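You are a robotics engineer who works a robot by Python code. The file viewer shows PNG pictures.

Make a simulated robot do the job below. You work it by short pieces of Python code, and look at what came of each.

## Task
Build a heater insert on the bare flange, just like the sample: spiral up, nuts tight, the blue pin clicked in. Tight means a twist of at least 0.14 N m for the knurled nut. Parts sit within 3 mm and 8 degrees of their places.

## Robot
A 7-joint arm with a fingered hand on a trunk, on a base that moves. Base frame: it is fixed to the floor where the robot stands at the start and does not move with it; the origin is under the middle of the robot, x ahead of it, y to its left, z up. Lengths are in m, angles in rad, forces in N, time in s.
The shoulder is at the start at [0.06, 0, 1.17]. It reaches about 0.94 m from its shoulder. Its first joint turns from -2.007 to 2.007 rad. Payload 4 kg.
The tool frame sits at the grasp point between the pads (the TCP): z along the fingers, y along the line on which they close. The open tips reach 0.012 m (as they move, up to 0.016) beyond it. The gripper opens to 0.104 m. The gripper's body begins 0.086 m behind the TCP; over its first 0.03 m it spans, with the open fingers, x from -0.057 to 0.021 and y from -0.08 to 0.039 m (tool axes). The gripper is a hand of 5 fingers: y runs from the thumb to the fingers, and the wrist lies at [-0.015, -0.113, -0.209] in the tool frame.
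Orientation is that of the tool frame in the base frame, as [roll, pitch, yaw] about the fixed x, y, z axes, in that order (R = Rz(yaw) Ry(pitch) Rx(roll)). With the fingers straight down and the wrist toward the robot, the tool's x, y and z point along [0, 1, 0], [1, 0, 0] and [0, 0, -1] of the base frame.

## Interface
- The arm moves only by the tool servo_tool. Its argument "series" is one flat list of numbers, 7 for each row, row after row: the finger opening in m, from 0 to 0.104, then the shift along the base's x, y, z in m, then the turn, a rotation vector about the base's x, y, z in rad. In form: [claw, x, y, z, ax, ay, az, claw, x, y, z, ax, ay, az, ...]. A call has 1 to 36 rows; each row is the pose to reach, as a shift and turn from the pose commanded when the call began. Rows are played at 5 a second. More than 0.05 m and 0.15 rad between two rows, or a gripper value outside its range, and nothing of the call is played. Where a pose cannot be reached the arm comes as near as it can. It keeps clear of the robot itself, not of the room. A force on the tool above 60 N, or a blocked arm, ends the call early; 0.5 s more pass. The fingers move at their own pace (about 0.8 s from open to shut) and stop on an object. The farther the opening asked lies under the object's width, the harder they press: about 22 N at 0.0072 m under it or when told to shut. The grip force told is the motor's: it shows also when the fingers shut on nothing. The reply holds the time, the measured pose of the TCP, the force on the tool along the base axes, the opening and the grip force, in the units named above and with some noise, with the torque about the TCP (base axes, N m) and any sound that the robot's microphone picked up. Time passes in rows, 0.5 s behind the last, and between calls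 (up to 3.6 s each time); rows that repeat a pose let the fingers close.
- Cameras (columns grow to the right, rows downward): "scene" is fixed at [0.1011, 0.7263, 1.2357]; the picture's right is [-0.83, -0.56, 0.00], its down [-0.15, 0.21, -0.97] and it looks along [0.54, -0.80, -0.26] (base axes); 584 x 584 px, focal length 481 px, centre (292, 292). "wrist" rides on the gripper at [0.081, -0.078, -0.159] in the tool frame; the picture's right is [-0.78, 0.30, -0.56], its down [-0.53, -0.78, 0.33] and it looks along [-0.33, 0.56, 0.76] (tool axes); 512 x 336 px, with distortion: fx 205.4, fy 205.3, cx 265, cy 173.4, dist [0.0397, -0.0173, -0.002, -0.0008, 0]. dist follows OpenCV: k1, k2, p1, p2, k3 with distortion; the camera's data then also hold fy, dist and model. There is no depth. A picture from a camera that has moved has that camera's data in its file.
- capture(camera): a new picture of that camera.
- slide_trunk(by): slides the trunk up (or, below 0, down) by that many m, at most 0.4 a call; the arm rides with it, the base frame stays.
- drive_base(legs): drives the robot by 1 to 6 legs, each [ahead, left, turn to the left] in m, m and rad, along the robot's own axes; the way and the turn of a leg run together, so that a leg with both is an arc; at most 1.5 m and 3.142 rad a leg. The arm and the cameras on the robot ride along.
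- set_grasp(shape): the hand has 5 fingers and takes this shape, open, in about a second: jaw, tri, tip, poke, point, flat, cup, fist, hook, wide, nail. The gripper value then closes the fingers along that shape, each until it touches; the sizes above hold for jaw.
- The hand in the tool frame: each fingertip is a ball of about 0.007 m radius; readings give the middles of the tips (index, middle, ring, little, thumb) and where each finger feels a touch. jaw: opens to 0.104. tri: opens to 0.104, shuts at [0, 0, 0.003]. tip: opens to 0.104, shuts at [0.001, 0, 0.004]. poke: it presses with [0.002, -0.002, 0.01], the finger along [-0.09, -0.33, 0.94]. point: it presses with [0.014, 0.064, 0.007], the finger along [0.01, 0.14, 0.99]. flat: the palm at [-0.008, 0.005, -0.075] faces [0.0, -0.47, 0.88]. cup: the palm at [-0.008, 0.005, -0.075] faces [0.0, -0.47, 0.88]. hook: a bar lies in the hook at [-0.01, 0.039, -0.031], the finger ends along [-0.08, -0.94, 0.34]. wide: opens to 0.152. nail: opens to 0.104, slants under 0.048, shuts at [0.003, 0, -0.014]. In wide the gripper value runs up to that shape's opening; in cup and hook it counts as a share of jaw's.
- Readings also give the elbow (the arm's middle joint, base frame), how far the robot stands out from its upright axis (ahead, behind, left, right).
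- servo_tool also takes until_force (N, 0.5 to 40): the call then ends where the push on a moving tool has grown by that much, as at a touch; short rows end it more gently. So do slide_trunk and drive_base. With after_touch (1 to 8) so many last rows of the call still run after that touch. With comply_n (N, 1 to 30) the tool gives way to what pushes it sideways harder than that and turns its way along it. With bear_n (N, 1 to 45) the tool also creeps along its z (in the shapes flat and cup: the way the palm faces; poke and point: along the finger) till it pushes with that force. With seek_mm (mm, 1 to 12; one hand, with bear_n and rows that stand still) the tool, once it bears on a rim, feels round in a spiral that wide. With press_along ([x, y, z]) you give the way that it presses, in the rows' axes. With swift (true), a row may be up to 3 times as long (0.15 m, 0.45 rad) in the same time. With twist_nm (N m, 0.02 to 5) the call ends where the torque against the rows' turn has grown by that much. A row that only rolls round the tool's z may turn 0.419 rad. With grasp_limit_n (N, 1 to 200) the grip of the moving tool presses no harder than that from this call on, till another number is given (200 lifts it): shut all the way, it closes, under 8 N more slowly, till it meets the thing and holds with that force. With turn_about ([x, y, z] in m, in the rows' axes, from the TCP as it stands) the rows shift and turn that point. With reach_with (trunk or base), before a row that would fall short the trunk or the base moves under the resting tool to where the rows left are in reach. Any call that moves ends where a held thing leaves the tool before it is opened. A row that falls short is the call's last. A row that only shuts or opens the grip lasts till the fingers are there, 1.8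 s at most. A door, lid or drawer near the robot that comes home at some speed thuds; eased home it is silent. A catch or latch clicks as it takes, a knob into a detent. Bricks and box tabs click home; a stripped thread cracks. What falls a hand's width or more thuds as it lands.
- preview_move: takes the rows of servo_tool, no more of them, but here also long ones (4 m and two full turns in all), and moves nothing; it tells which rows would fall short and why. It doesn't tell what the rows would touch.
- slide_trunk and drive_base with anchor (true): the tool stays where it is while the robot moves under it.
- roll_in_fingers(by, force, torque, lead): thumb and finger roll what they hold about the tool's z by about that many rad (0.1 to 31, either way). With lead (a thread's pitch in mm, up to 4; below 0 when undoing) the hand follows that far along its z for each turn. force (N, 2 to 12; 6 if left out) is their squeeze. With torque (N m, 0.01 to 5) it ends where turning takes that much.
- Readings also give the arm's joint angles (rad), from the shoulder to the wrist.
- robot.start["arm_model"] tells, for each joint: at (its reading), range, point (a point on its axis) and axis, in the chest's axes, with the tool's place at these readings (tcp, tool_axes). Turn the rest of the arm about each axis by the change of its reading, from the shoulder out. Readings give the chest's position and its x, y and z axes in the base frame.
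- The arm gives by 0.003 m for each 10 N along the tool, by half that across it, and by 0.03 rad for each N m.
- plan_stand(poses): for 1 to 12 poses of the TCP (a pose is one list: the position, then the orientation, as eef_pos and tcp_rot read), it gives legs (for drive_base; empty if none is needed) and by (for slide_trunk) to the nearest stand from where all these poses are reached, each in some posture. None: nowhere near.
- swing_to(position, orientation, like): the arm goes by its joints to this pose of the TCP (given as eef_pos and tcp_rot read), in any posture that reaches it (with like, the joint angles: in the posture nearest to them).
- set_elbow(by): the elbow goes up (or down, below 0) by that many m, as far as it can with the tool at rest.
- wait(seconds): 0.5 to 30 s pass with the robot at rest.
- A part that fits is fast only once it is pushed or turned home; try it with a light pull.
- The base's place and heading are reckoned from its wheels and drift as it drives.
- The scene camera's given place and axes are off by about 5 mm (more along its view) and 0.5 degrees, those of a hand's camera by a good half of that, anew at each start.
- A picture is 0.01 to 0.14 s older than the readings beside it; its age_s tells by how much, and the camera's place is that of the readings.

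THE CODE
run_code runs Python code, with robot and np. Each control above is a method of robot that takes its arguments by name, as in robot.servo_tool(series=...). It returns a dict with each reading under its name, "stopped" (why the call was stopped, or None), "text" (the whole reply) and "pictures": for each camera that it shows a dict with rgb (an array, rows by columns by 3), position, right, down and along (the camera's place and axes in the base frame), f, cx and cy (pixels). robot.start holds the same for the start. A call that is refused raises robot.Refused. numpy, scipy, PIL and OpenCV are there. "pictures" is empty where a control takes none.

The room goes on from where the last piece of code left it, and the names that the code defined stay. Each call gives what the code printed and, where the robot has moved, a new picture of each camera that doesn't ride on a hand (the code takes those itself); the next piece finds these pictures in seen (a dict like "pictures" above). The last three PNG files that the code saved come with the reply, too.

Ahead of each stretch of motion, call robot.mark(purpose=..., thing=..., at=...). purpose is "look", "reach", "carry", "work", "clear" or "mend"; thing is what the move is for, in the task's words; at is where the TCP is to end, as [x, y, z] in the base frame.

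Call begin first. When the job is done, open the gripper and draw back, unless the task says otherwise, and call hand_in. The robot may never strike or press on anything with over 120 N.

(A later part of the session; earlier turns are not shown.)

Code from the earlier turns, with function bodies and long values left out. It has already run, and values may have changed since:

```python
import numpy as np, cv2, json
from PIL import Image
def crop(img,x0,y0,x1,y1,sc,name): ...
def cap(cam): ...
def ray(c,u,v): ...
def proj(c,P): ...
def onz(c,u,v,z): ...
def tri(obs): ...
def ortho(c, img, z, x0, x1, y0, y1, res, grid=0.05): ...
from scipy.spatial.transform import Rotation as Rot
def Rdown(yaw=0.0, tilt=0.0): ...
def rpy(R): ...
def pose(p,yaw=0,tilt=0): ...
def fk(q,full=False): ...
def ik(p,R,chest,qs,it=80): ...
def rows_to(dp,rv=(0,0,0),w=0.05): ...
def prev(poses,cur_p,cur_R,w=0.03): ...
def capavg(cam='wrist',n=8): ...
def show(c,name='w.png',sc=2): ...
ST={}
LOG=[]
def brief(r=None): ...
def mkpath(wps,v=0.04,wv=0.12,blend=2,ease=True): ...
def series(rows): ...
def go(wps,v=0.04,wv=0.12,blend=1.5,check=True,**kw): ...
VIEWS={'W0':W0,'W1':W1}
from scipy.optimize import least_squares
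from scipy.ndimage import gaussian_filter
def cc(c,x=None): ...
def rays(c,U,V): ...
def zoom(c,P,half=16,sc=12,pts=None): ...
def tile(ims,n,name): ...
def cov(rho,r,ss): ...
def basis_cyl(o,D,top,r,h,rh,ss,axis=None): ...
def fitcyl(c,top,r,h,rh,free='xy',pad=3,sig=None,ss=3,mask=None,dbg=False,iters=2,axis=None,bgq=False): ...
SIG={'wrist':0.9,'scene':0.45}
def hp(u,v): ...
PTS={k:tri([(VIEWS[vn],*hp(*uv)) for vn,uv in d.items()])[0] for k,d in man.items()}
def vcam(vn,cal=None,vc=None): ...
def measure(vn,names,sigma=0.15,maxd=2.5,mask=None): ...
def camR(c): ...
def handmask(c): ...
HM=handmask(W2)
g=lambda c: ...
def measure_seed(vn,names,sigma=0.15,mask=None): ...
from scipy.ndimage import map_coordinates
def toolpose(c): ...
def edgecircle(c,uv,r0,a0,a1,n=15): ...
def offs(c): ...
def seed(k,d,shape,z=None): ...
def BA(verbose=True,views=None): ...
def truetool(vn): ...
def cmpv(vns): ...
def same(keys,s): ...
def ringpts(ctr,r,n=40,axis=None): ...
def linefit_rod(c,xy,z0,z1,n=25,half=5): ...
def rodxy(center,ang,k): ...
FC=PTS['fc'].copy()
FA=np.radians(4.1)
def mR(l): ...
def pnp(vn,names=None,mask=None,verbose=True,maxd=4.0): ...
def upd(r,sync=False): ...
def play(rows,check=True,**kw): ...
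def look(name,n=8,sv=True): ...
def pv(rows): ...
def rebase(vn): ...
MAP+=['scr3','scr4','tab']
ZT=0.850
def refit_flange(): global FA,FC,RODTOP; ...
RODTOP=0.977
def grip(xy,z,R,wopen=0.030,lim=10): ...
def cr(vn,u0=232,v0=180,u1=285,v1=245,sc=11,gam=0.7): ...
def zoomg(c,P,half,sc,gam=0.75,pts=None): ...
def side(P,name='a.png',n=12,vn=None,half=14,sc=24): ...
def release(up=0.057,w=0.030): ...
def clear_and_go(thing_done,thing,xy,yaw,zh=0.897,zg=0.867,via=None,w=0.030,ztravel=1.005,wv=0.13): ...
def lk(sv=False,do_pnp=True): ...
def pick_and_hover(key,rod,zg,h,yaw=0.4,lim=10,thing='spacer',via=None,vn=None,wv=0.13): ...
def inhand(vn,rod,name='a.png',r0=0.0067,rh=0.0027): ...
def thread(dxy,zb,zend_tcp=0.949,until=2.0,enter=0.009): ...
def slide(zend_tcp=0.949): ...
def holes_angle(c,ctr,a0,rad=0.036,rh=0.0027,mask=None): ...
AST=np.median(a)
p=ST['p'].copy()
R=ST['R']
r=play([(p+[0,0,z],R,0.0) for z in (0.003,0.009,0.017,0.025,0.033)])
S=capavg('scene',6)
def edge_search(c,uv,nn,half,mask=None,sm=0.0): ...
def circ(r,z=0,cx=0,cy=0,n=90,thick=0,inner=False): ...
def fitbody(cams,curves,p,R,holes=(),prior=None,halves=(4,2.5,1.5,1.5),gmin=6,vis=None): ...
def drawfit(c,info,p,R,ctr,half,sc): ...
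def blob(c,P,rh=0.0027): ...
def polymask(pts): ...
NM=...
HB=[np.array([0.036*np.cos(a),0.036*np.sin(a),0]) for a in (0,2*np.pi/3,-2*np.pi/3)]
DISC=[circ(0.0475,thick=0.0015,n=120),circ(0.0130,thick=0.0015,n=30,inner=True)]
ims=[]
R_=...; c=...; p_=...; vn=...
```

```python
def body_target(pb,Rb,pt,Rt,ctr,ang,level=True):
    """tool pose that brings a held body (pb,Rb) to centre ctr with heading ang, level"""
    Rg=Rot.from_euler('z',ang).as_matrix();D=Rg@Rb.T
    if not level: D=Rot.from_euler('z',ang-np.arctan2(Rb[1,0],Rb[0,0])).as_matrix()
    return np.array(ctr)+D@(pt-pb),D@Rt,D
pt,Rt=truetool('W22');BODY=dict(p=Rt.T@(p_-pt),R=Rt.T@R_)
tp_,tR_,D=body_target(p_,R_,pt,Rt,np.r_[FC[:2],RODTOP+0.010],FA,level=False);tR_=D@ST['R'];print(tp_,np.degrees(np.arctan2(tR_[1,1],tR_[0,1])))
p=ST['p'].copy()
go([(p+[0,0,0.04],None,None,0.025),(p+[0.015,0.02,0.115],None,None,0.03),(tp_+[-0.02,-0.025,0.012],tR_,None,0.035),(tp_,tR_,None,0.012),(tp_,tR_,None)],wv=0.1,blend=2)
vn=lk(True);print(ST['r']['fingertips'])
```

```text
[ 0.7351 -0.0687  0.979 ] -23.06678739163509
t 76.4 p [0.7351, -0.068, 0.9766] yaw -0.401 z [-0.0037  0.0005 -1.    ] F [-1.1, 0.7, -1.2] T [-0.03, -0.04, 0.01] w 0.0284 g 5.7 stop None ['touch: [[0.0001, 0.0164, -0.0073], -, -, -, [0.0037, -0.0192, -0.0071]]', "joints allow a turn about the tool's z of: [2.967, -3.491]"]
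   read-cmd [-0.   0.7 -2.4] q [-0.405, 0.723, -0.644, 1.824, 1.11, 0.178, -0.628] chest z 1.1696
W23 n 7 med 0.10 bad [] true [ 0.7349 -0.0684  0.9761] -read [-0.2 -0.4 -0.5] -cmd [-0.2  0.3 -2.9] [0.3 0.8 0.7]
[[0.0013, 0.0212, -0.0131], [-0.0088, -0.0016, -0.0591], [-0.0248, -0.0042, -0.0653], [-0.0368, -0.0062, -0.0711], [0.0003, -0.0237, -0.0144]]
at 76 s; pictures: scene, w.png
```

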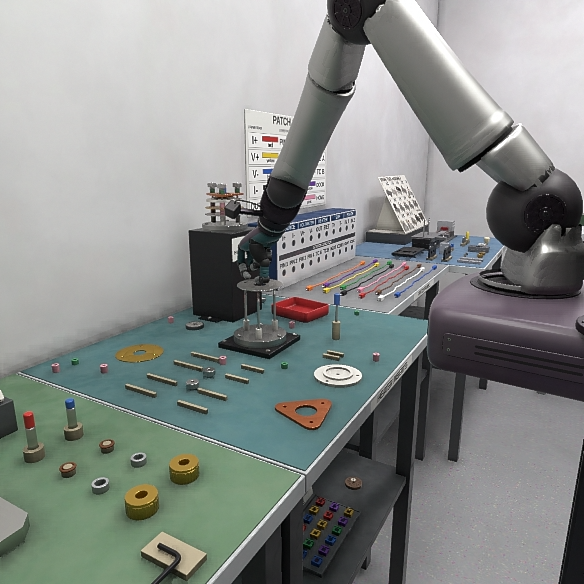

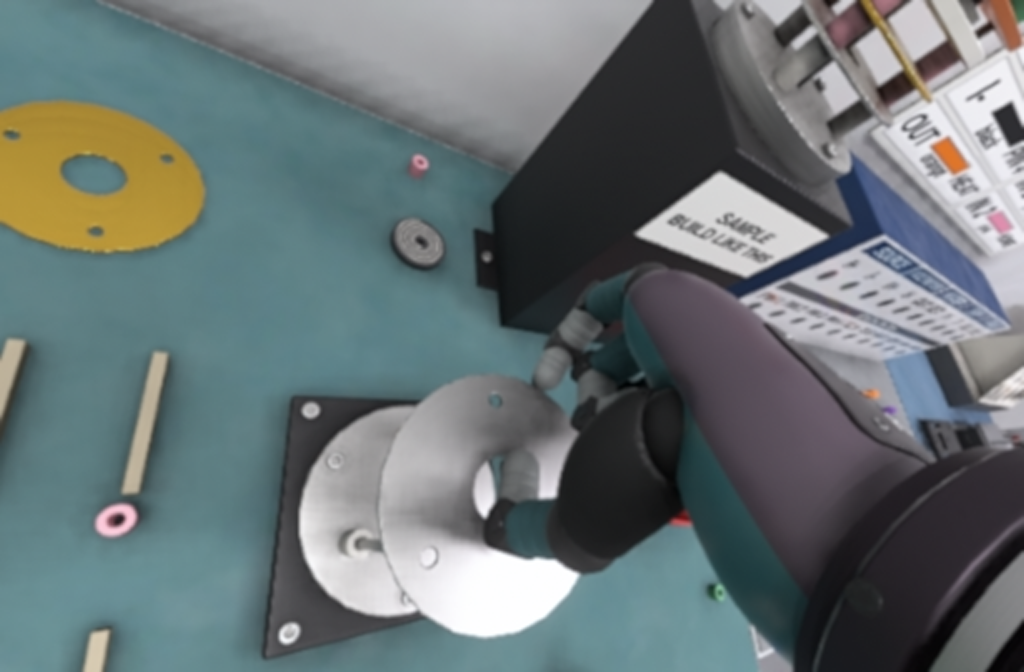

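```python
def resync(vn,k=0.8):
    pt,Rt=truetool(vn);ST['p']=ST['p']+k*(pt-ST['p'])
def plate_now(vn,curves,mask,hk=(0,1),name='a.png',smask=None,half=75,hz=0,rh=0.0027,halves=(3,2,1.5,1.5),gmin=6):
    c=vcam(vn);pt,Rt=truetool(vn);p0=pt+Rt@BODY['p'];R0=Rt@BODY['R']
    hs=[]
    for k in hk:
        b=HB[k]+[0,0,hz];uv,rms=blob(c,p0+R0@b,rh);hs.append((0,b,uv))
    p_,R_,info=fitbody([(c,mask,1)],curves,p0,R0,holes=hs,halves=halves,gmin=gmin)
    ang=np.arctan2(R_[1,0],R_[0,0]);da=(FA-ang+np.pi/3)%(2*np.pi/3)-np.pi/3
    print(vn,p_,'normal',R_[:,2],'turn needed %.2f deg'%np.degrees(da),'tool',(Rt.T@(p_-pt)*1e3).round(1),'was',(BODY['p']*1e3).round(1),'to centre',((FC[:2]-p_[:2])*1e3).round(2))
    print('   ',[(len(r_),round(float(np.median(r_)),2),round(float(np.std(r_)),2)) for r_ in info['res'] if len(r_)],[(proj(c,R_@b+p_)[0]-uv).round(2) for _,b,uv in hs])
    S=capavg('scene',10);cs=cc(S);VIEWS[vn]['S']=S
    pts=np.vstack([cu['P'][::2]@R_.T+p_ for cu in curves[:1]]+[np.array([R_@b+p_ for b in HB])])
    tile([drawfit(c,info,p_,R_,p_,half,5),zoomg(cs,p_-[0,0,0.01],31,12,pts=pts)],2,name)
    return p_,R_,ang+da
p_,R_,ang=plate_now(vn,DISC,NM)
```

```text
W23 [ 0.7062 -0.0555  0.9831] normal [-0.0102  0.0305  0.9995] turn needed -1.33 deg tool [  0.7 -31.4  -7.1] was [  2.2 -31.5  -8. ] to centre [0.75 1.23]
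    [(55, 0.03, 0.38), (12, 0.12, 0.11)] [array([-0.01, -0.39]), array([ 0.01, -0.65])]
at 76 s; pictures: a.png
```

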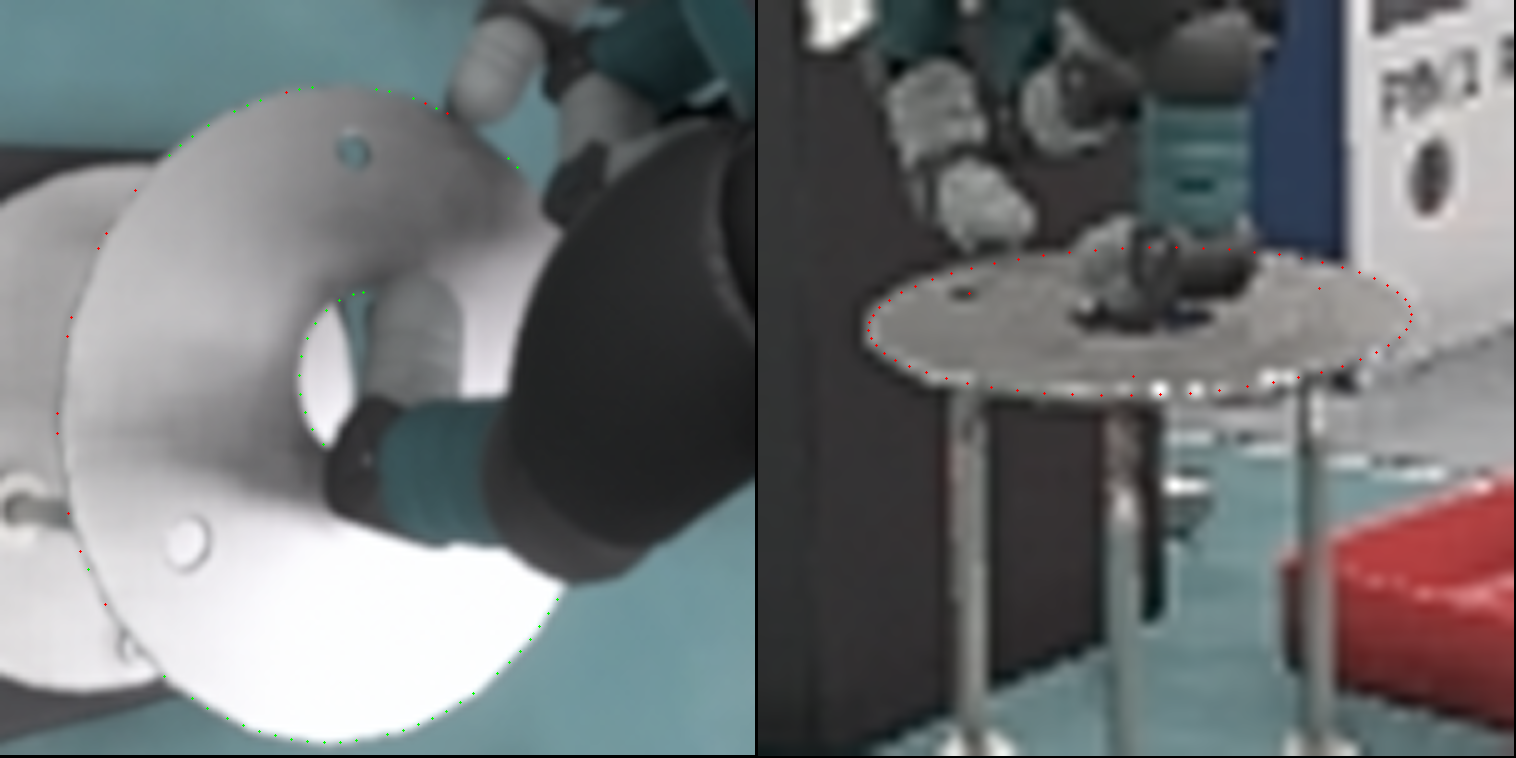

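```python
c=vcam(vn);cs=cc(VIEWS[vn]['S'])
def ridge_center(c,P,r=0.0029,Rb=np.eye(3)):
    """centre of a thin dark ring of radius r round P (pixel)"""
    g_=c['f32'].mean(2);uv0=proj(c,P)[0];ring=proj(c,ringpts(P,r,36))-uv0;best=None
    for du in np.arange(-2,2.01,0.1):
        for dv in np.arange(-2,2.01,0.1):
            q=uv0+[du,dv]+ring;v=map_coordinates(g_,[q[:,1],q[:,0]],order=1).mean()
            if best is None or v<best[0]: best=(v,uv0+[du,dv])
    return best[1]
h1=ridge_center(c,p_+R_@HB[1]);h0=blob(c,p_+R_@HB[0])[0];print(h0,h1,blob(c,p_+R_@HB[1]))
m2=NM.copy();m2[200:305,:215]=False
sm=np.ones((584,584),bool);u=proj(cs,p_)[0];sm[:int(u[1])-1,int(u[0])-16:int(u[0])+14]=False
for cams in ([(c,m2,1)],[(c,m2,1),(cs,sm,0.7)]):
    p2,R2,info=fitbody(cams,[dict(DISC[0]),dict(DISC[1],only=0)],p_,R_,holes=[(0,HB[0],h0),(0,HB[1],h1)],halves=(2,1.5,1.5))
    print(p2,R2[:,2],np.degrees(np.arctan2(R2[1,0],R2[0,0])),[((p2+R2@HB[i])[:2]-rodxy(FC,FA,k)).round(4)*1e3 for i,k in enumerate('BLR')],[(proj(c,R2@HB[i]+p2)[0]-uv).round(2) for i,uv in enumerate((h0,h1))],[(len(r_),round(float(np.median(r_)),2),round(float(np.std(r_)),2)) for r_ in info['res'] if len(r_)])
tile([zoomg(c,p2+R2@HB[i],8,30,gam=1.5 if i else 1,pts=np.vstack([ringpts(p2+R2@HB[i],0.0027),p2+R2@HB[i]])) for i in (0,1)]+[drawfit(cs,info,p2,R2,p2,27,12)],3,'a.png')
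```

```text
[247.9188 200.2595] [214.1416 278.016 ] (array([213.3814, 278.2653]), 11.93960999373601)
[ 0.7064 -0.0555  0.9834] [-0.003   0.0164  0.9999] 6.231473689152188 [array([-0.7, -0. ]), array([-1.6, -2. ]), array([ 0.5, -1.8])] [array([-0.42, -0.53]), array([-0.03, -0.  ])] [(44, -0.01, 0.22), (8, 0.28, 0.22)]
[ 0.7064 -0.0555  0.9835] [-0.0057  0.0206  0.9998] 6.229999924172174 [array([-0.8,  0. ]), array([-1.6, -1.9]), array([ 0.5, -1.7])] [array([-0.38, -0.57]), array([-0.16,  0.01])] [(51, 0.03, 0.24), (9, 0.29, 0.19), (82, -0.06, 0.27)]
at 76 s; pictures: a.png
```

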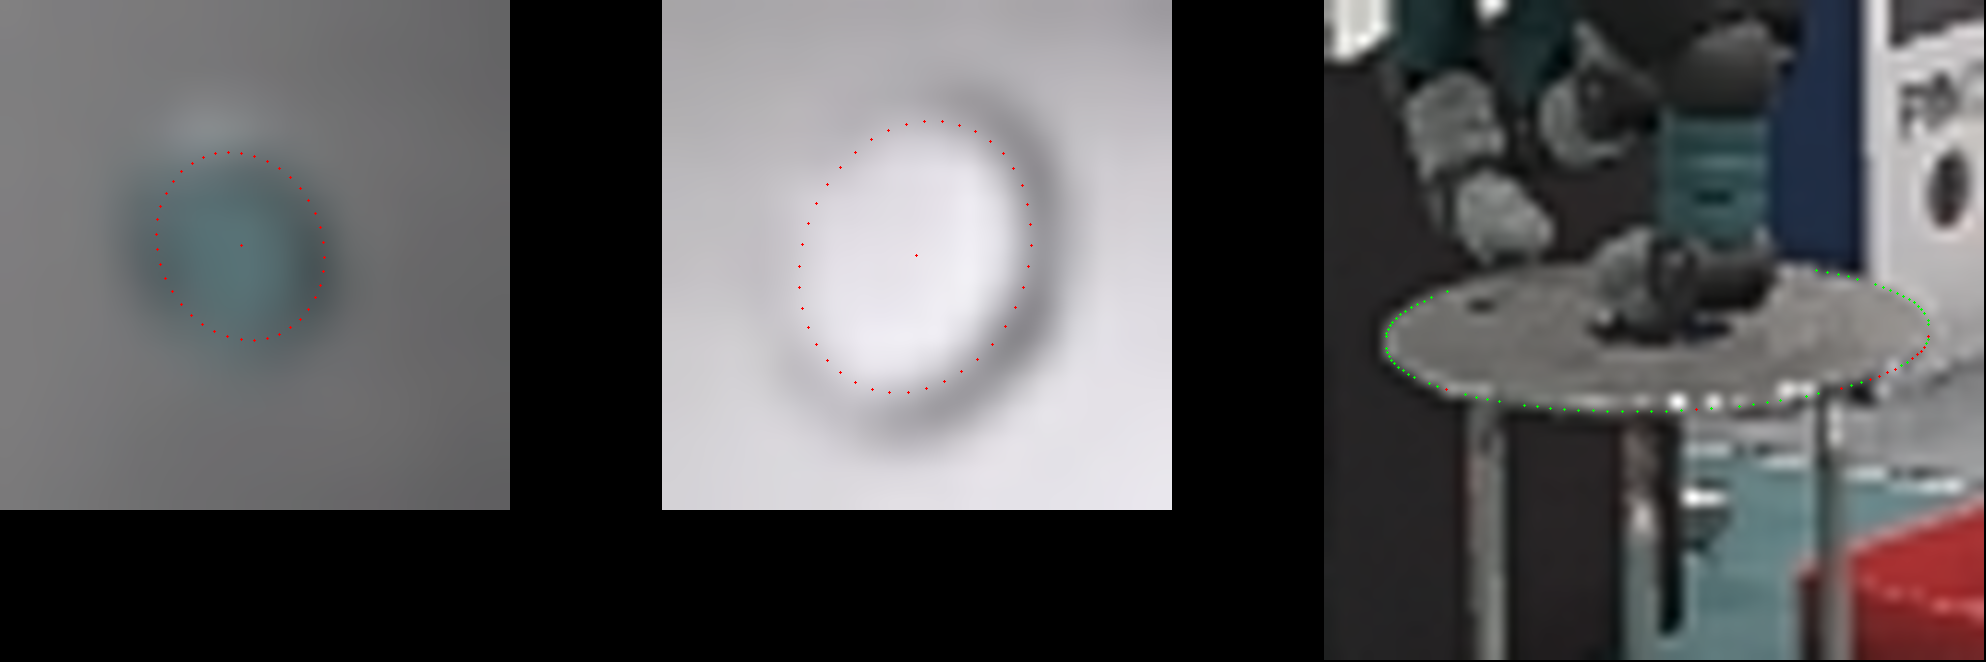

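```python
resync(vn)
def align_rows(vn,pb,Rb,ang,dzs,level=1.0):
    pt,Rt=truetool(vn);a0=np.arctan2(Rb[1,0],Rb[0,0])
    tl=Rot.align_vectors([[0,0,1]],[Rb[:,2]])[0].as_rotvec()*level
    D=Rot.from_euler('z',ang-a0).as_matrix()@Rot.from_rotvec(tl).as_matrix()
    tp=np.r_[FC[:2],pb[2]]+D@(pt-pb);d=tp-pt;BODY.update(p=Rt.T@(pb-pt),R=Rt.T@Rb)
    return [(ST['p']+d+[0,0,z],D@ST['R'],0.0) for z in dzs]
R2=Rot.from_euler('z',np.radians(-0.2)).as_matrix()@R2;p2=p2+[-0.0002,0,0]
rows=align_rows(vn,p2,R2,FA,[-0.001,-0.002,-0.003,-0.0042,-0.0054,-0.0066,-0.0078,-0.009,-0.0102],level=0.7)
r=play(rows,until_force=2)
if r['stopped']: ST['p'][:2]=rows[-1][0][:2]
vn=lk();p_,R_,ang=plate_now(vn,DISC,m2,hk=(),rh=0.003)
```

```text
t 78.7 p [0.7346, -0.068, 0.9663] yaw -0.430 z [-0.0075  0.009  -0.9999] F [-0.3, 0.3, -0.9] T [-0.03, -0.01, 0.02] w 0.0281 g 6.2 stop None ['touch: [[-0.0002, 0.0168, -0.0068], -, -, -, [0.002, -0.0192, -0.0072]]', "joints allow a turn about the tool's z of: [2.967, -3.491]"]
   read-cmd [-0.8  0.1  0.1] q [-0.407, 0.754, -0.646, 1.813, 1.119, 0.176, -0.595] chest z 1.1696
W24 n 6 med 0.05 bad [] true [ 0.7348 -0.0692  0.9657] -read [ 0.2 -1.2 -0.6] -cmd [-0.6 -1.1 -0.5] [-3.   1.   0.9]
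W24 [ 0.7077 -0.0237  1.0233] normal [-0.0128 -0.0099  0.9999] turn needed -38.57 deg tool [ 30.4 -44.1 -56.9] was [  0.7 -31.5  -7.4] to centre [ -0.72 -30.53]
    [(1, 0.0, 0.0), (1, -0.0, 0.0)] []
at 79 s; pictures: scene, a.png
```

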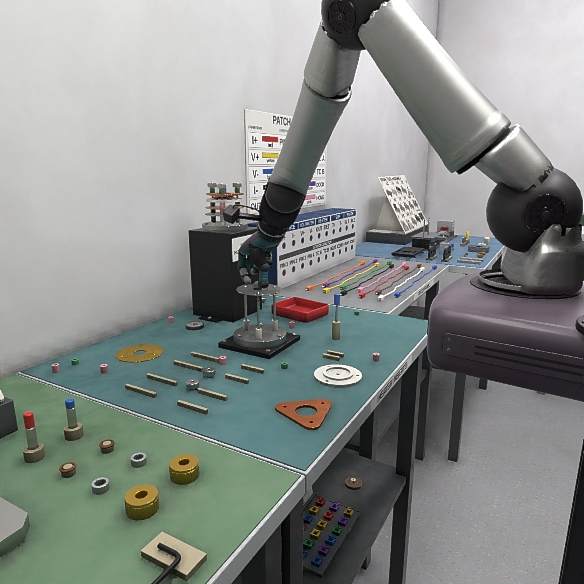

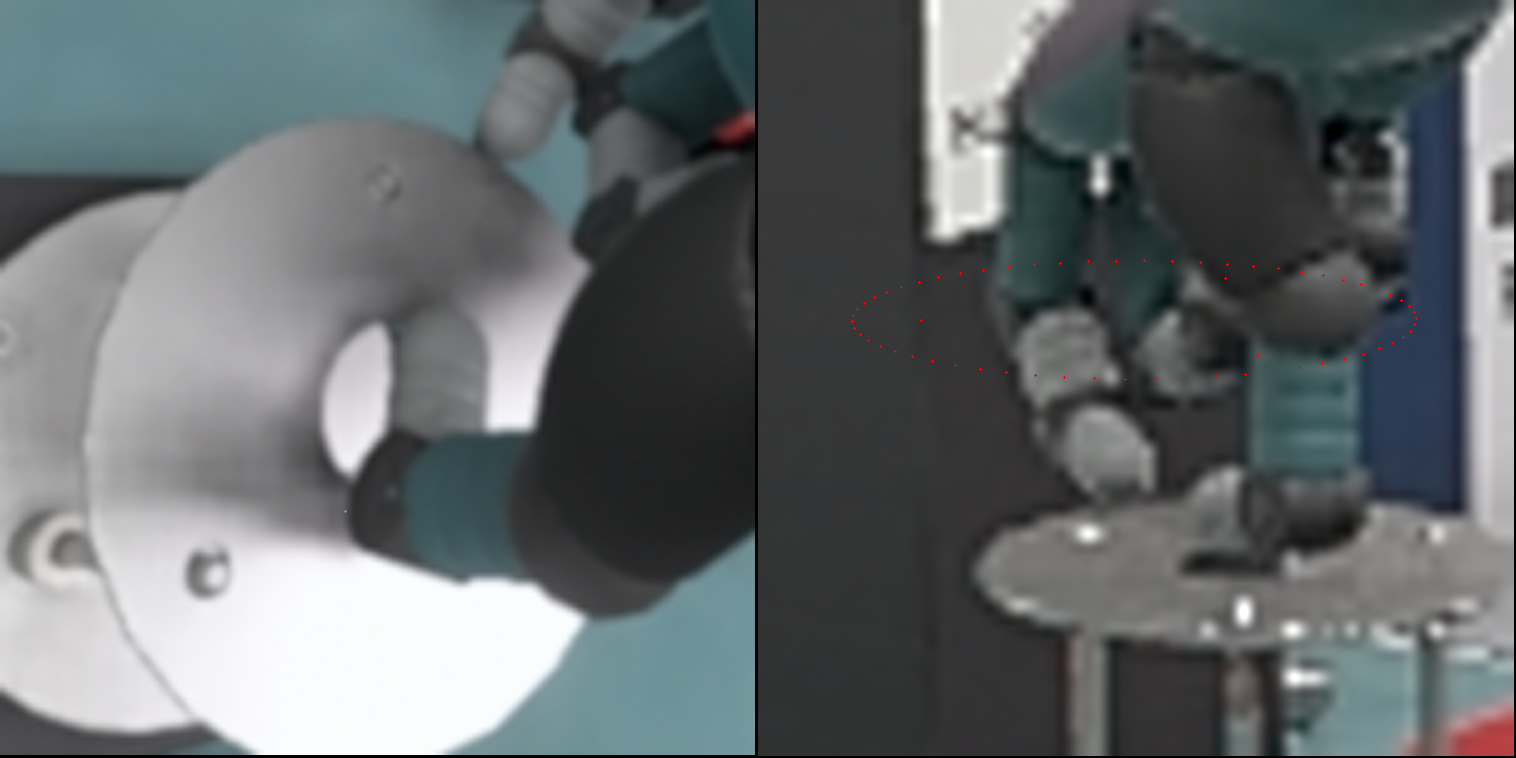

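```python
p=ST['p'].copy()+[0.0004,0.0007,0];R=ST['R']
zs=[0.9635,0.960,0.9565,0.953,0.951,0.9495,0.948,0.9465,0.945,0.942]+list(np.arange(0.937,0.899,-0.005))
r=play([(np.r_[p[:2],z],R,0.0) for z in zs],until_force=2.5)
if r['stopped']: ST['p'][:2]=p[:2]
def both(ctr,name='a.png',hw=75,hs=35):
    vn=lk(do_pnp=False);S=capavg('scene',8);VIEWS[vn]['S']=S
    tile([zoomg(vcam(vn),ctr,hw,int(380/hw),gam=0.9),zoomg(cc(S),ctr,hs,int(380/hs))],2,name);return vn
vn=both(np.r_[FC[:2],ST['p'][2]+0.007])
```

```text
t 80.8 p [0.7356, -0.0683, 0.9489] yaw -0.428 z [-0.0076  0.0089 -0.9999] F [-1.5, -1.4, -0.6] T [0.0, 0.02, 0.0] w 0.0282 g 5.6 stop stopped in row 8: the force on the tool changed by as much as was asked; the commanded pose now lies on the row's line, as far along as the tool got ['touch: [[-0.0008, 0.0169, -0.0068], -, -, -, [0.0036, -0.0191, -0.0069]]', "joints allow a turn about the tool's z of: [2.967, -3.491]", "stopped in row 8: the force on the tool changed by as much as was asked; the commanded pose now lies on the row's line, as far along as the tool got"]
   read-cmd [0. 0. 0.] q [-0.342, 0.764, -0.555, 1.812, 1.147, 0.117, -0.642] chest z 1.1696
at 81 s; pictures: scene, a.png
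```

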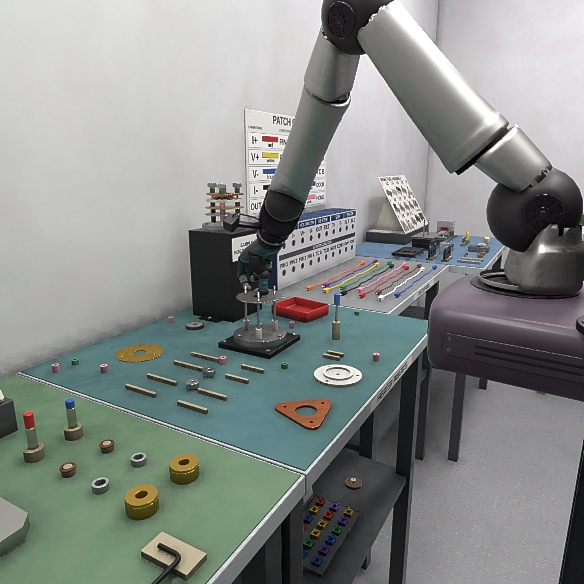

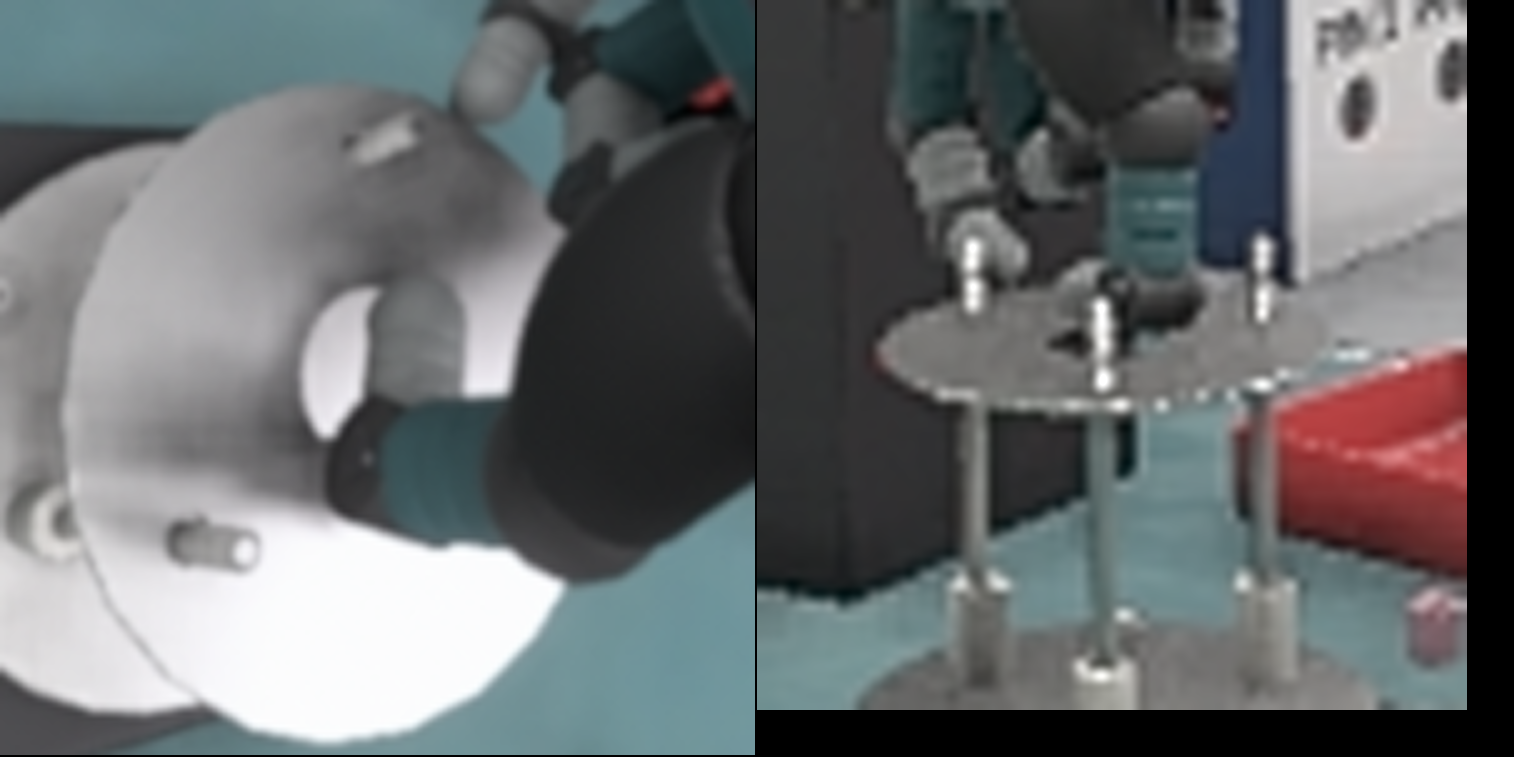

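```python
p=ST['p'].copy()+[-0.0006,-0.0006,0];R=ST['R']
zs=[p[2],p[2]-0.0012,p[2]-0.003,p[2]-0.006]+list(np.arange(p[2]-0.010,0.899,-0.005))
r=play([(np.r_[p[:2],z],R,0.0) for z in zs],until_force=3)
if r['stopped']: ST['p'][:2]=p[:2]
vn=both(np.r_[FC[:2],ST['p'][2]+0.02])
```

```text
t 82.2 p [0.7354, -0.0682, 0.9492] yaw -0.430 z [-0.0075  0.009  -0.9999] F [-0.3, -0.6, 0.1] T [-0.06, -0.02, 0.01] w 0.0206 g 6.4 stop stopped in row 4: the force on the tool changed by as much as was asked; the commanded pose now lies on the row's line, as far along as the tool got ["joints allow a turn about the tool's z of: [2.967, -3.491]", "stopped in row 4: the force on the tool changed by as much as was asked; the commanded pose now lies on the row's line, as far along as the tool got"]
   read-cmd [0. 0. 0.] q [-0.342, 0.763, -0.555, 1.813, 1.145, 0.117, -0.641] chest z 1.1696
at 83 s; pictures: scene, a.png
```

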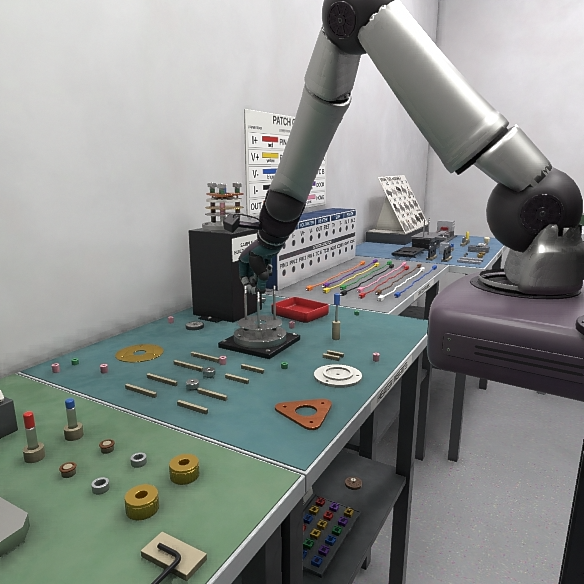

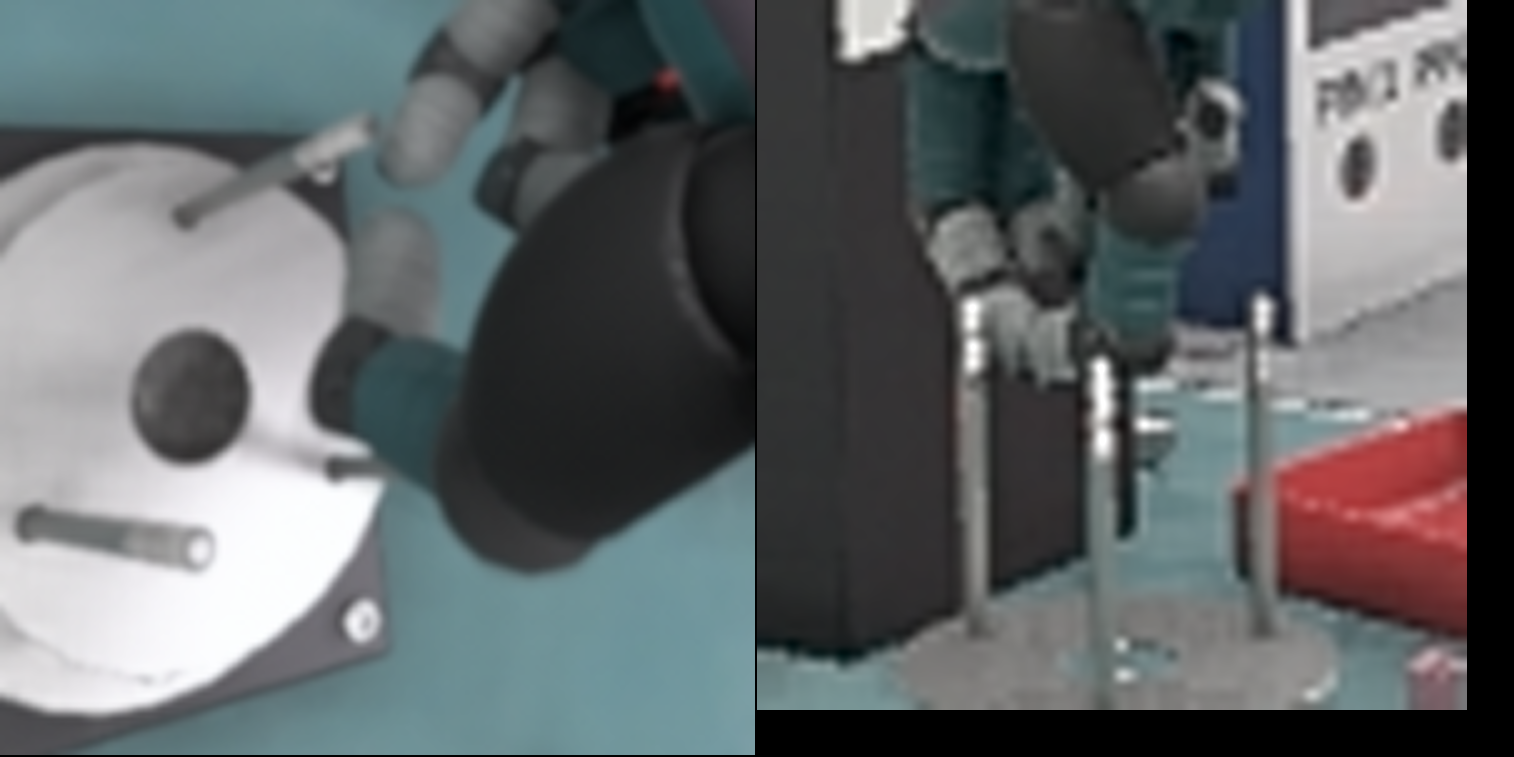

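```python
MAP.remove('fc')
pnp(vn);c=vcam(vn);cs=cc(VIEWS[vn]['S'])
NM0=polymask([(512,130),(300,130),(275,165),(255,195),(245,230),(238,255),(240,270),(265,285),(285,298),(320,280),(345,262),(380,336),(512,336)])
fixang=lambda p,R:np.array([(np.arctan2(R[1,0],R[0,0])-FA)/0.01])
p_,R_,info=fitbody([(c,NM0,1),(cs,None,0.7)],[dict(DISC[0]),dict(DISC[1],only=0)],np.r_[FC[:2],0.900],Rot.from_euler('z',FA).as_matrix(),prior=fixang,halves=(2.5,2,1.5))
print(p_,R_[:,2],FC)
tile([drawfit(c,info,p_,R_,p_,60,6),drawfit(cs,info,p_,R_,p_,32,11)],2,'a.png')
for k in ('pinkA','pinkB','pinkC','pinkD','pinkE','pinkF'): print(k,PTS[k])
```

```text
W26 n 7 med 0.11 bad [] true [ 0.7345 -0.0683  0.9496] -read [-0.9 -0.1  0.4] -cmd [-0.7 -0.4  0.4] [-3.3  2.6  1.3]
[ 0.707  -0.0552  0.8998] [0.0025 0.0046 1.    ] [ 0.707  -0.0543  0.8759]
pinkA [0.9384 0.2744 0.8638]
pinkB [0.8605 0.2257 0.8639]
pinkC [ 0.9773 -0.0459  0.864 ]
pinkD [0.7015 0.0719 0.8639]
pinkE [ 0.7089 -0.1799  0.8641]
pinkF [ 0.4599 -0.1105  0.8639]
at 83 s; pictures: a.png
```

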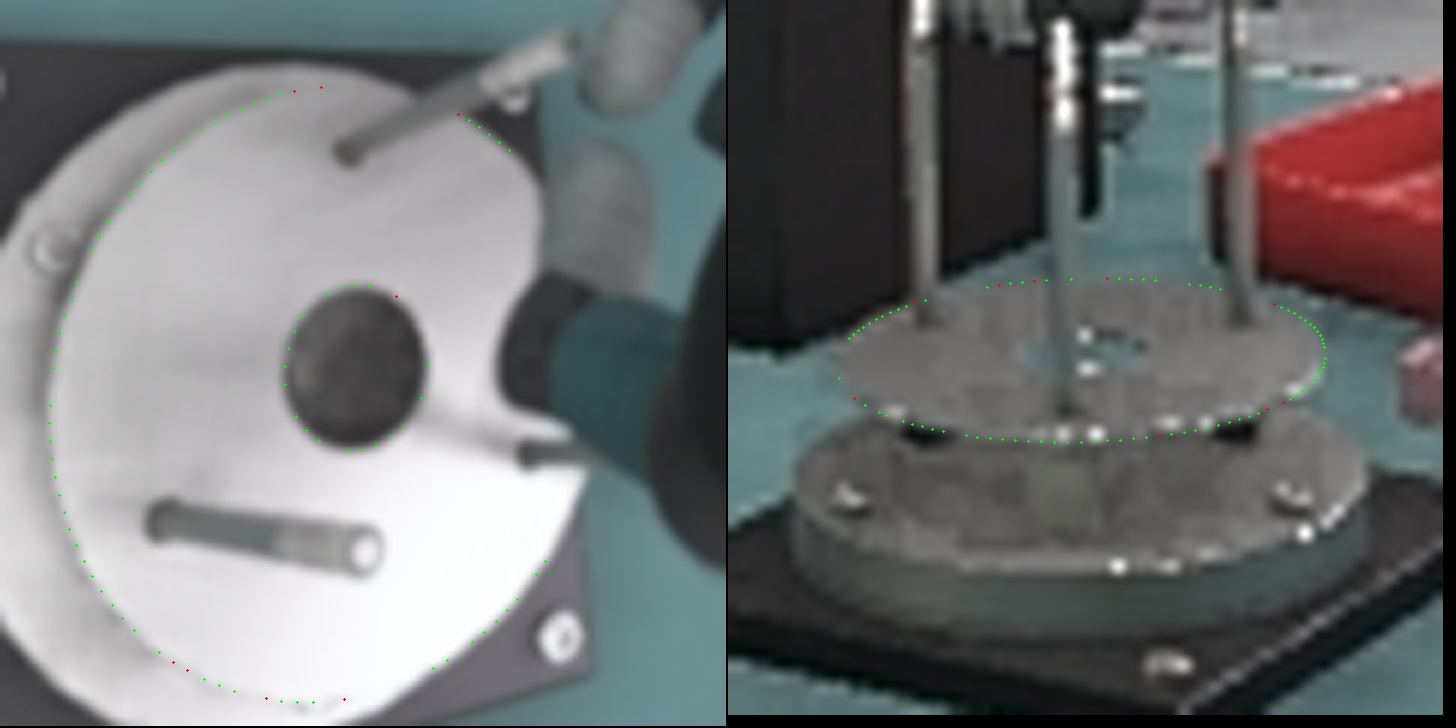

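```python
for nm,d in dict(chartBL=dict(S0=(496,435),W1=(690,118),W2=(872,127),W0=(696,76)),chartBR=dict(S0=(650,411),W1=(869,291),W0=(862,245))).items():
    print(nm,*tri([(vcam(v),*hp(*uv)) for v,uv in d.items()]))
print('table back edge',[onz(vcam('W5'),*hp(*uv),ZT) for uv in [(218,2),(400,137),(585,272)]],[onz(vcam('W14'),*hp(*uv),ZT) for uv in [(422,123),(540,262)]])
print([(l['eef_pos'][0],round(l['stands out'][0]+l['robot x, y, heading'][0]-l['eef_pos'][0],4),l['gripper_width'],l['shape'],round(np.arctan2(mR(l)[1,1],mR(l)[0,1]),2)) for l in LOG[1:] if 'stands out' in l and l['eef_pos'][0]>0.45])
Image.fromarray(ortho(vcam('W23'),VIEWS['W23']['rgb'],ZT+0.006,0.55,1.08,-0.2,0.3,0.0006)).save('a.png')
```

```text
chartBL [ 1.0677 -0.4649  1.0666] [0.0028124707097178267, 0.00445815798033579, 0.002842709462950347, 0.004419443034337363]
chartBR [ 1.1201 -1.033   1.0737] [0.014525801869767195, 0.0036047015039981853, 0.012000569150786223]
table back edge [array([1.0008, 0.2638, 0.85  ]), array([1.0125, 0.1019, 0.85  ]), array([ 1.0323, -0.1389,  0.85  ])] [array([0.9909, 0.4389, 0.85  ]), array([0.9983, 0.3194, 0.85  ])]
[(0.4997, 0.0482, 0.0301, 'tip', np.float64(-0.0)), (0.495, 0.0599, 0.0307, 'tip', np.float64(0.75)), (0.495, 0.0599, 0.0307, 'tip', np.float64(0.75)), (0.495, 0.0599, 0.0307, 'tip', np.float64(0.75)), (0.4971, 0.0588, 0.0085, 'tip', np.float64(0.75)), (0.7413, 0.0426, 0.008, 'tip', np.float64(0.01)), (0.7426, 0.0433, 0.0069, 'tip', np.float64(0.01)), (0.7434, 0.0465, 0.0301, 'tip', np.float64(0.01)), (0.8202, 0.0797, 0.0294, 'tip', np.float64(-1.95)), (0.8203, 0.0796, 0.009, 'tip', np.float64(-1.95)), (0.6877, 0.0422, 0.0083, 'tip', np.float64(-0.7)), (0.6866, 0.0443, 0.0086, 'tip', np.float64(-0.7)), (0.6866, 0.0423, 0.0086, 'tip', np.float64(-0.7)),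 (0.6874, 0.0425, 0.0064, 'tip', np.float64(-0.7)), (0.6859, 0.044, 0.0062, 'tip', np.float64(-0.7)), (0.6878, 0.0431, 0.0088, 'tip', np.float64(-0.7)), (0.6878, 0.0431, 0.0258, 'tip', np.float64(-0.7)), (0.8685, 0.0484, 0.0292, 'tip', np.float64(0.35)), (0.8692, 0.0477, 0.0081, 'tip', np.float64(0.35)), (0.6904, 0.0495, 0.0075, 'tip', np.float64(0.4)), (0.6926, 0.0503, 0.0075, 'tip', np.float64(0.4)), (0.692, 0.0499, 0.0083, 'tip', np.float64(0.4)), (0.6937, 0.0492, 0.0096, 'tip', np.float64(0.4)), (0.6934, 0.0495, 0.0272, 'tip', np.float64(0.4)), (0.5558, 0.0641, 0.0991, 'tip', np.float64(0.42)), (0.5558, 0.0641, 0.0991, 'nail', np.float64(0.42)), (0.5559, 0.063, 0.0539, 'nail', np.float64(0.42)), (0.5547, 0.0652, 0.0449, 'nail', np.float64(0.42)), (0.5557, 0.0652, 0.0467, 'nail', np.float64(0.41)), (0.5553, 0.0586, 0.0285, 'nail', np.float64(0.42)), (0.5547, 0.0592, 0.0285, 'nail', np.float64(0.41)), (0.7351, 0.0608, 0.0284, 'nail', np.float64(-0.4)), (0.7346, 0.0623, 0.0281, 'nail', np.float64(-0.43)), (0.7356, 0.0613, 0.0282, 'nail', np.float64(-0.43)), (0.7354, 0.0575, 0.0206, 'nail', np.float64(-0.43))]
at 83 s; pictures: a.png
```

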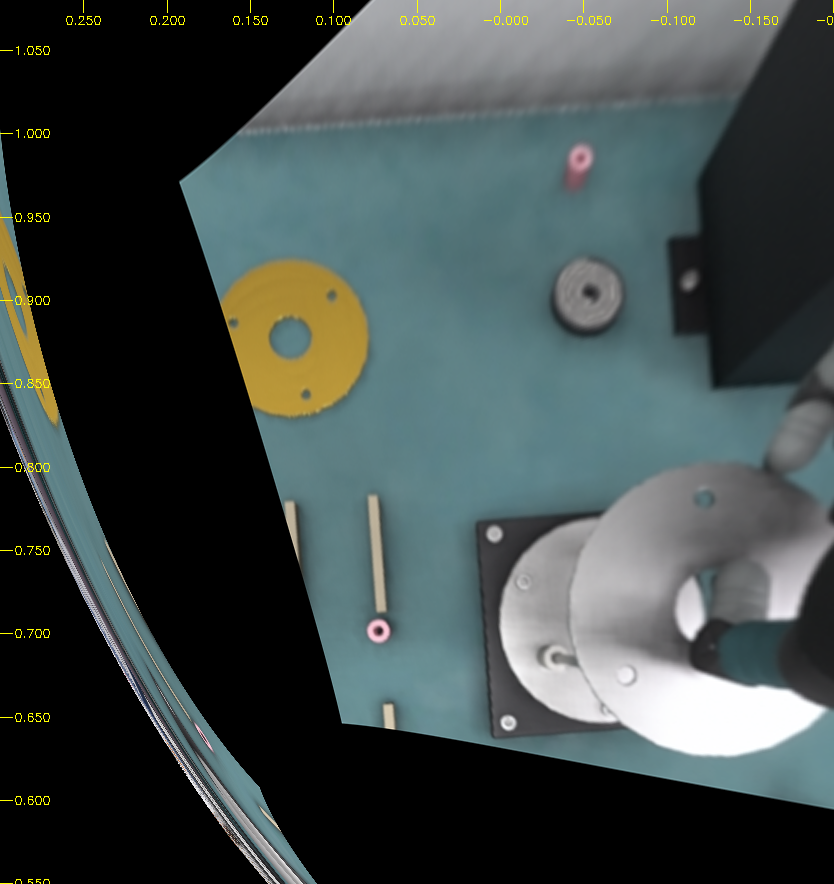

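```python
_basis_cyl=basis_cyl
def fitbox(c,top,L,W,h,free='xy',pad=3,mask=None,ss=3,ang=None,iters=2):
    ang=FA if ang is None else ang;img=c['f32'];Hh,Ww=img.shape[:2];sig=SIG['wrist' if c.get('dist') is not None else 'scene']
    par=dict(x=top[0],y=top[1],z=top[2],L=L,W=W,h=h);e1=np.array([np.cos(ang),np.sin(ang)]);e2=np.array([-e1[1],e1[0]])
    for it in range(iters):
        cs_=np.array([[*(np.array([par['x'],par['y']])+a*par['L']/2*e1+b*par['W']/2*e2),par['z']-z*par['h']] for a in(-1,1) for b in(-1,1) for z in(0,1)]);uv=proj(c,cs_)
        if uv.min()<1 or uv[:,0].max()>Ww-2 or uv[:,1].max()>Hh-2: return None
        u0,v0=np.floor(uv.min(0)-pad-3).astype(int);u1,v1=np.ceil(uv.max(0)+pad+3).astype(int)
        U,V=np.meshgrid((np.arange((u1-u0+1)*ss)+.5)/ss-.5+u0,(np.arange((v1-v0+1)*ss)+.5)/ss-.5+v0);D=rays(c,U,V);o=np.array(c['position'])
        Ui,Vi=np.meshgrid(np.arange(u0,u1+1),np.arange(v0,v1+1));ok=(Ui>=0)&(Vi>=0)&(Ui<Ww)&(Vi<Hh);I=img[np.clip(Vi,0,Hh-1),np.clip(Ui,0,Ww-1)]
        m=np.zeros(Ui.shape,np.uint8);cv2.fillConvexPoly(m,cv2.convexHull(((uv-[u0,v0])*16).astype(np.int32)),1,shift=4);m=(cv2.dilate(m,np.ones((2*pad+1,)*2,np.uint8))>0)&ok
        if mask is not None:
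            mm=mask[np.clip(Vi,0,Hh-1),np.clip(Ui,0,Ww-1)]
            if (m&~mm).sum()>0.1*m.sum(): return None
            m&=mm
        xn=(Ui-Ui.mean())/10;yn=(Vi-Vi.mean())/10;f=lambda z: cv2.GaussianBlur(z,(0,0),sig*ss)[ss//2::ss,ss//2::ss]
        def sl(pp,z):
            A=o[:2]+D[...,:2]*((z-o[2])/D[...,2])[...,None]-[pp['x'],pp['y']];return cov(np.abs(A@e1),pp['L']/2,ss)*cov(np.abs(A@e2),pp['W']/2,ss)
        x0=np.array([par[k] for k in free])
        def F(dx):
            pp=dict(par);pp.update(zip(free,x0+(dx-10)*1e-3));T=sl(pp,pp['z']);S=np.max([T]+[sl(pp,pp['z']-pp['h']*k/3) for k in(1,2,3)],0);Bg=1-f(S)
            A=np.stack([b[m] for b in (f(T),f(S-T),Bg,Bg*xn,Bg*yn)],1);co=np.linalg.solve(A.T@A+1e-4*np.eye(5),A.T@I[m]);return (A@co-I[m]).ravel()
        s=least_squares(F,np.zeros(len(free))+10,diff_step=0.004,loss='soft_l1',f_scale=8,max_nfev=20);par.update(zip(free,x0+(s.x-10)*1e-3))
    par['top']=np.array([par['x'],par['y'],par['z']]);par['uv']=proj(c,par['top'])[0];par['rms']=float(np.sqrt(np.mean(s.fun**2)));return par
DW=dict(D1=(0.748,0.074,0.07),D2=(0.745,0.123,0.07),D3=(0.738,0.193,0.075),D5=(0.631,0.066,0.05),D6=(0.628,0.116,0.05),D9=(0.538,-0.067,0.034),D10=(0.539,-0.087,0.034))
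for k,(x,y,L) in DW.items():
    out=[]
    for v in ('W1','W2','W3_1','W4','W5','W8','W16','W19','W23'):
        f=fitbox(vcam(v),(x,y,0.856),L,0.006,0.006,free='xyLW',mask=HM,iters=3)
        if f is not None: out.append((v,f));print(k,v,f['top'],round(f['L'],4),round(f['W'],4),round(f['rms'],1))
    DW[k]=out
```

```text
D1 W1 [0.7424 0.0743 0.856 ] 0.0841 0.0069 13.3
D1 W2 [0.7436 0.0744 0.856 ] 0.0825 0.0062 16.0
D1 W3_1 [0.7487 0.0758 0.856 ] 0.0745 0.0074 13.0
D1 W4 [0.7501 0.0762 0.856 ] 0.0727 0.0077 12.5
D1 W5 [0.7479 0.0738 0.856 ] 0.0709 0.0063 11.8
D1 W8 [0.7478 0.0738 0.856 ] 0.0711 0.0062 12.0
D1 W16 [0.749  0.0742 0.856 ] 0.0706 0.0063 14.6
D1 W23 [0.748  0.0739 0.856 ] 0.0705 0.0061 5.5
D2 W3_1 [0.7465 0.1261 0.856 ] 0.0704 0.0077 5.0
D2 W4 [0.7466 0.1263 0.856 ] 0.0709 0.008 5.0
D2 W5 [0.7445 0.1241 0.856 ] 0.0704 0.0062 6.8
D2 W8 [0.7445 0.1234 0.856 ] 0.071 0.006 7.7
D2 W16 [0.745  0.1243 0.856 ] 0.0711 0.0065 7.0
D3 W16 [0.7398 0.1944 0.856 ] 0.0706 0.0065 6.5
D5 W1 [0.6345 0.0662 0.856 ] 0.0508 0.0065 7.0
D5 W2 [0.6346 0.0662 0.856 ] 0.0509 0.0061 7.8
D5 W3_1 [0.6348 0.0672 0.856 ] 0.0506 0.0068 6.5
D5 W4 [0.6353 0.0675 0.856 ] 0.0519 0.007 6.7
D5 W5 [0.633  0.0654 0.856 ] 0.0502 0.0062 6.0
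D5 W8 [0.6334 0.0655 0.856 ] 0.051 0.0061 7.7
D5 W16 [0.6334 0.0657 0.856 ] 0.0501 0.0062 6.2
D6 W1 [0.6303 0.1162 0.856 ] 0.0504 0.0067 5.7
D6 W2 [0.6308 0.1164 0.856 ] 0.0506 0.0062 6.5
D6 W3_1 [0.6313 0.1176 0.856 ] 0.0508 0.0073 6.1
D6 W16 [0.6299 0.1158 0.856 ] 0.0502 0.0062 6.6
D9 W1 [ 0.538  -0.0665  0.856 ] 0.0367 0.0065 8.1
D9 W2 [ 0.5385 -0.0666  0.856 ] 0.0368 0.0055 9.3
D9 W3_1 [ 0.5388 -0.0662  0.856 ] 0.0369 0.0063 10.1
D9 W4 [ 0.5391 -0.0659  0.856 ] 0.0367 0.0062 8.9
D9 W19 [ 0.5381 -0.0659  0.856 ] 0.0362 0.0062 9.1
D10 W1 [ 0.5397 -0.0865  0.856 ] 0.0371 0.0063 8.4
D10 W2 [ 0.54   -0.0866  0.856 ] 0.037 0.0055 9.3
D10 W3_1 [ 0.5402 -0.0863  0.856 ] 0.0375 0.0061 10.6
D10 W4 [ 0.5407 -0.086   0.856 ] 0.0369 0.0062 9.0
D10 W19 [ 0.5398 -0.0859  0.856 ] 0.0364 0.0061 10.3
at 83 s; pictures: none, as the robot has not moved
```

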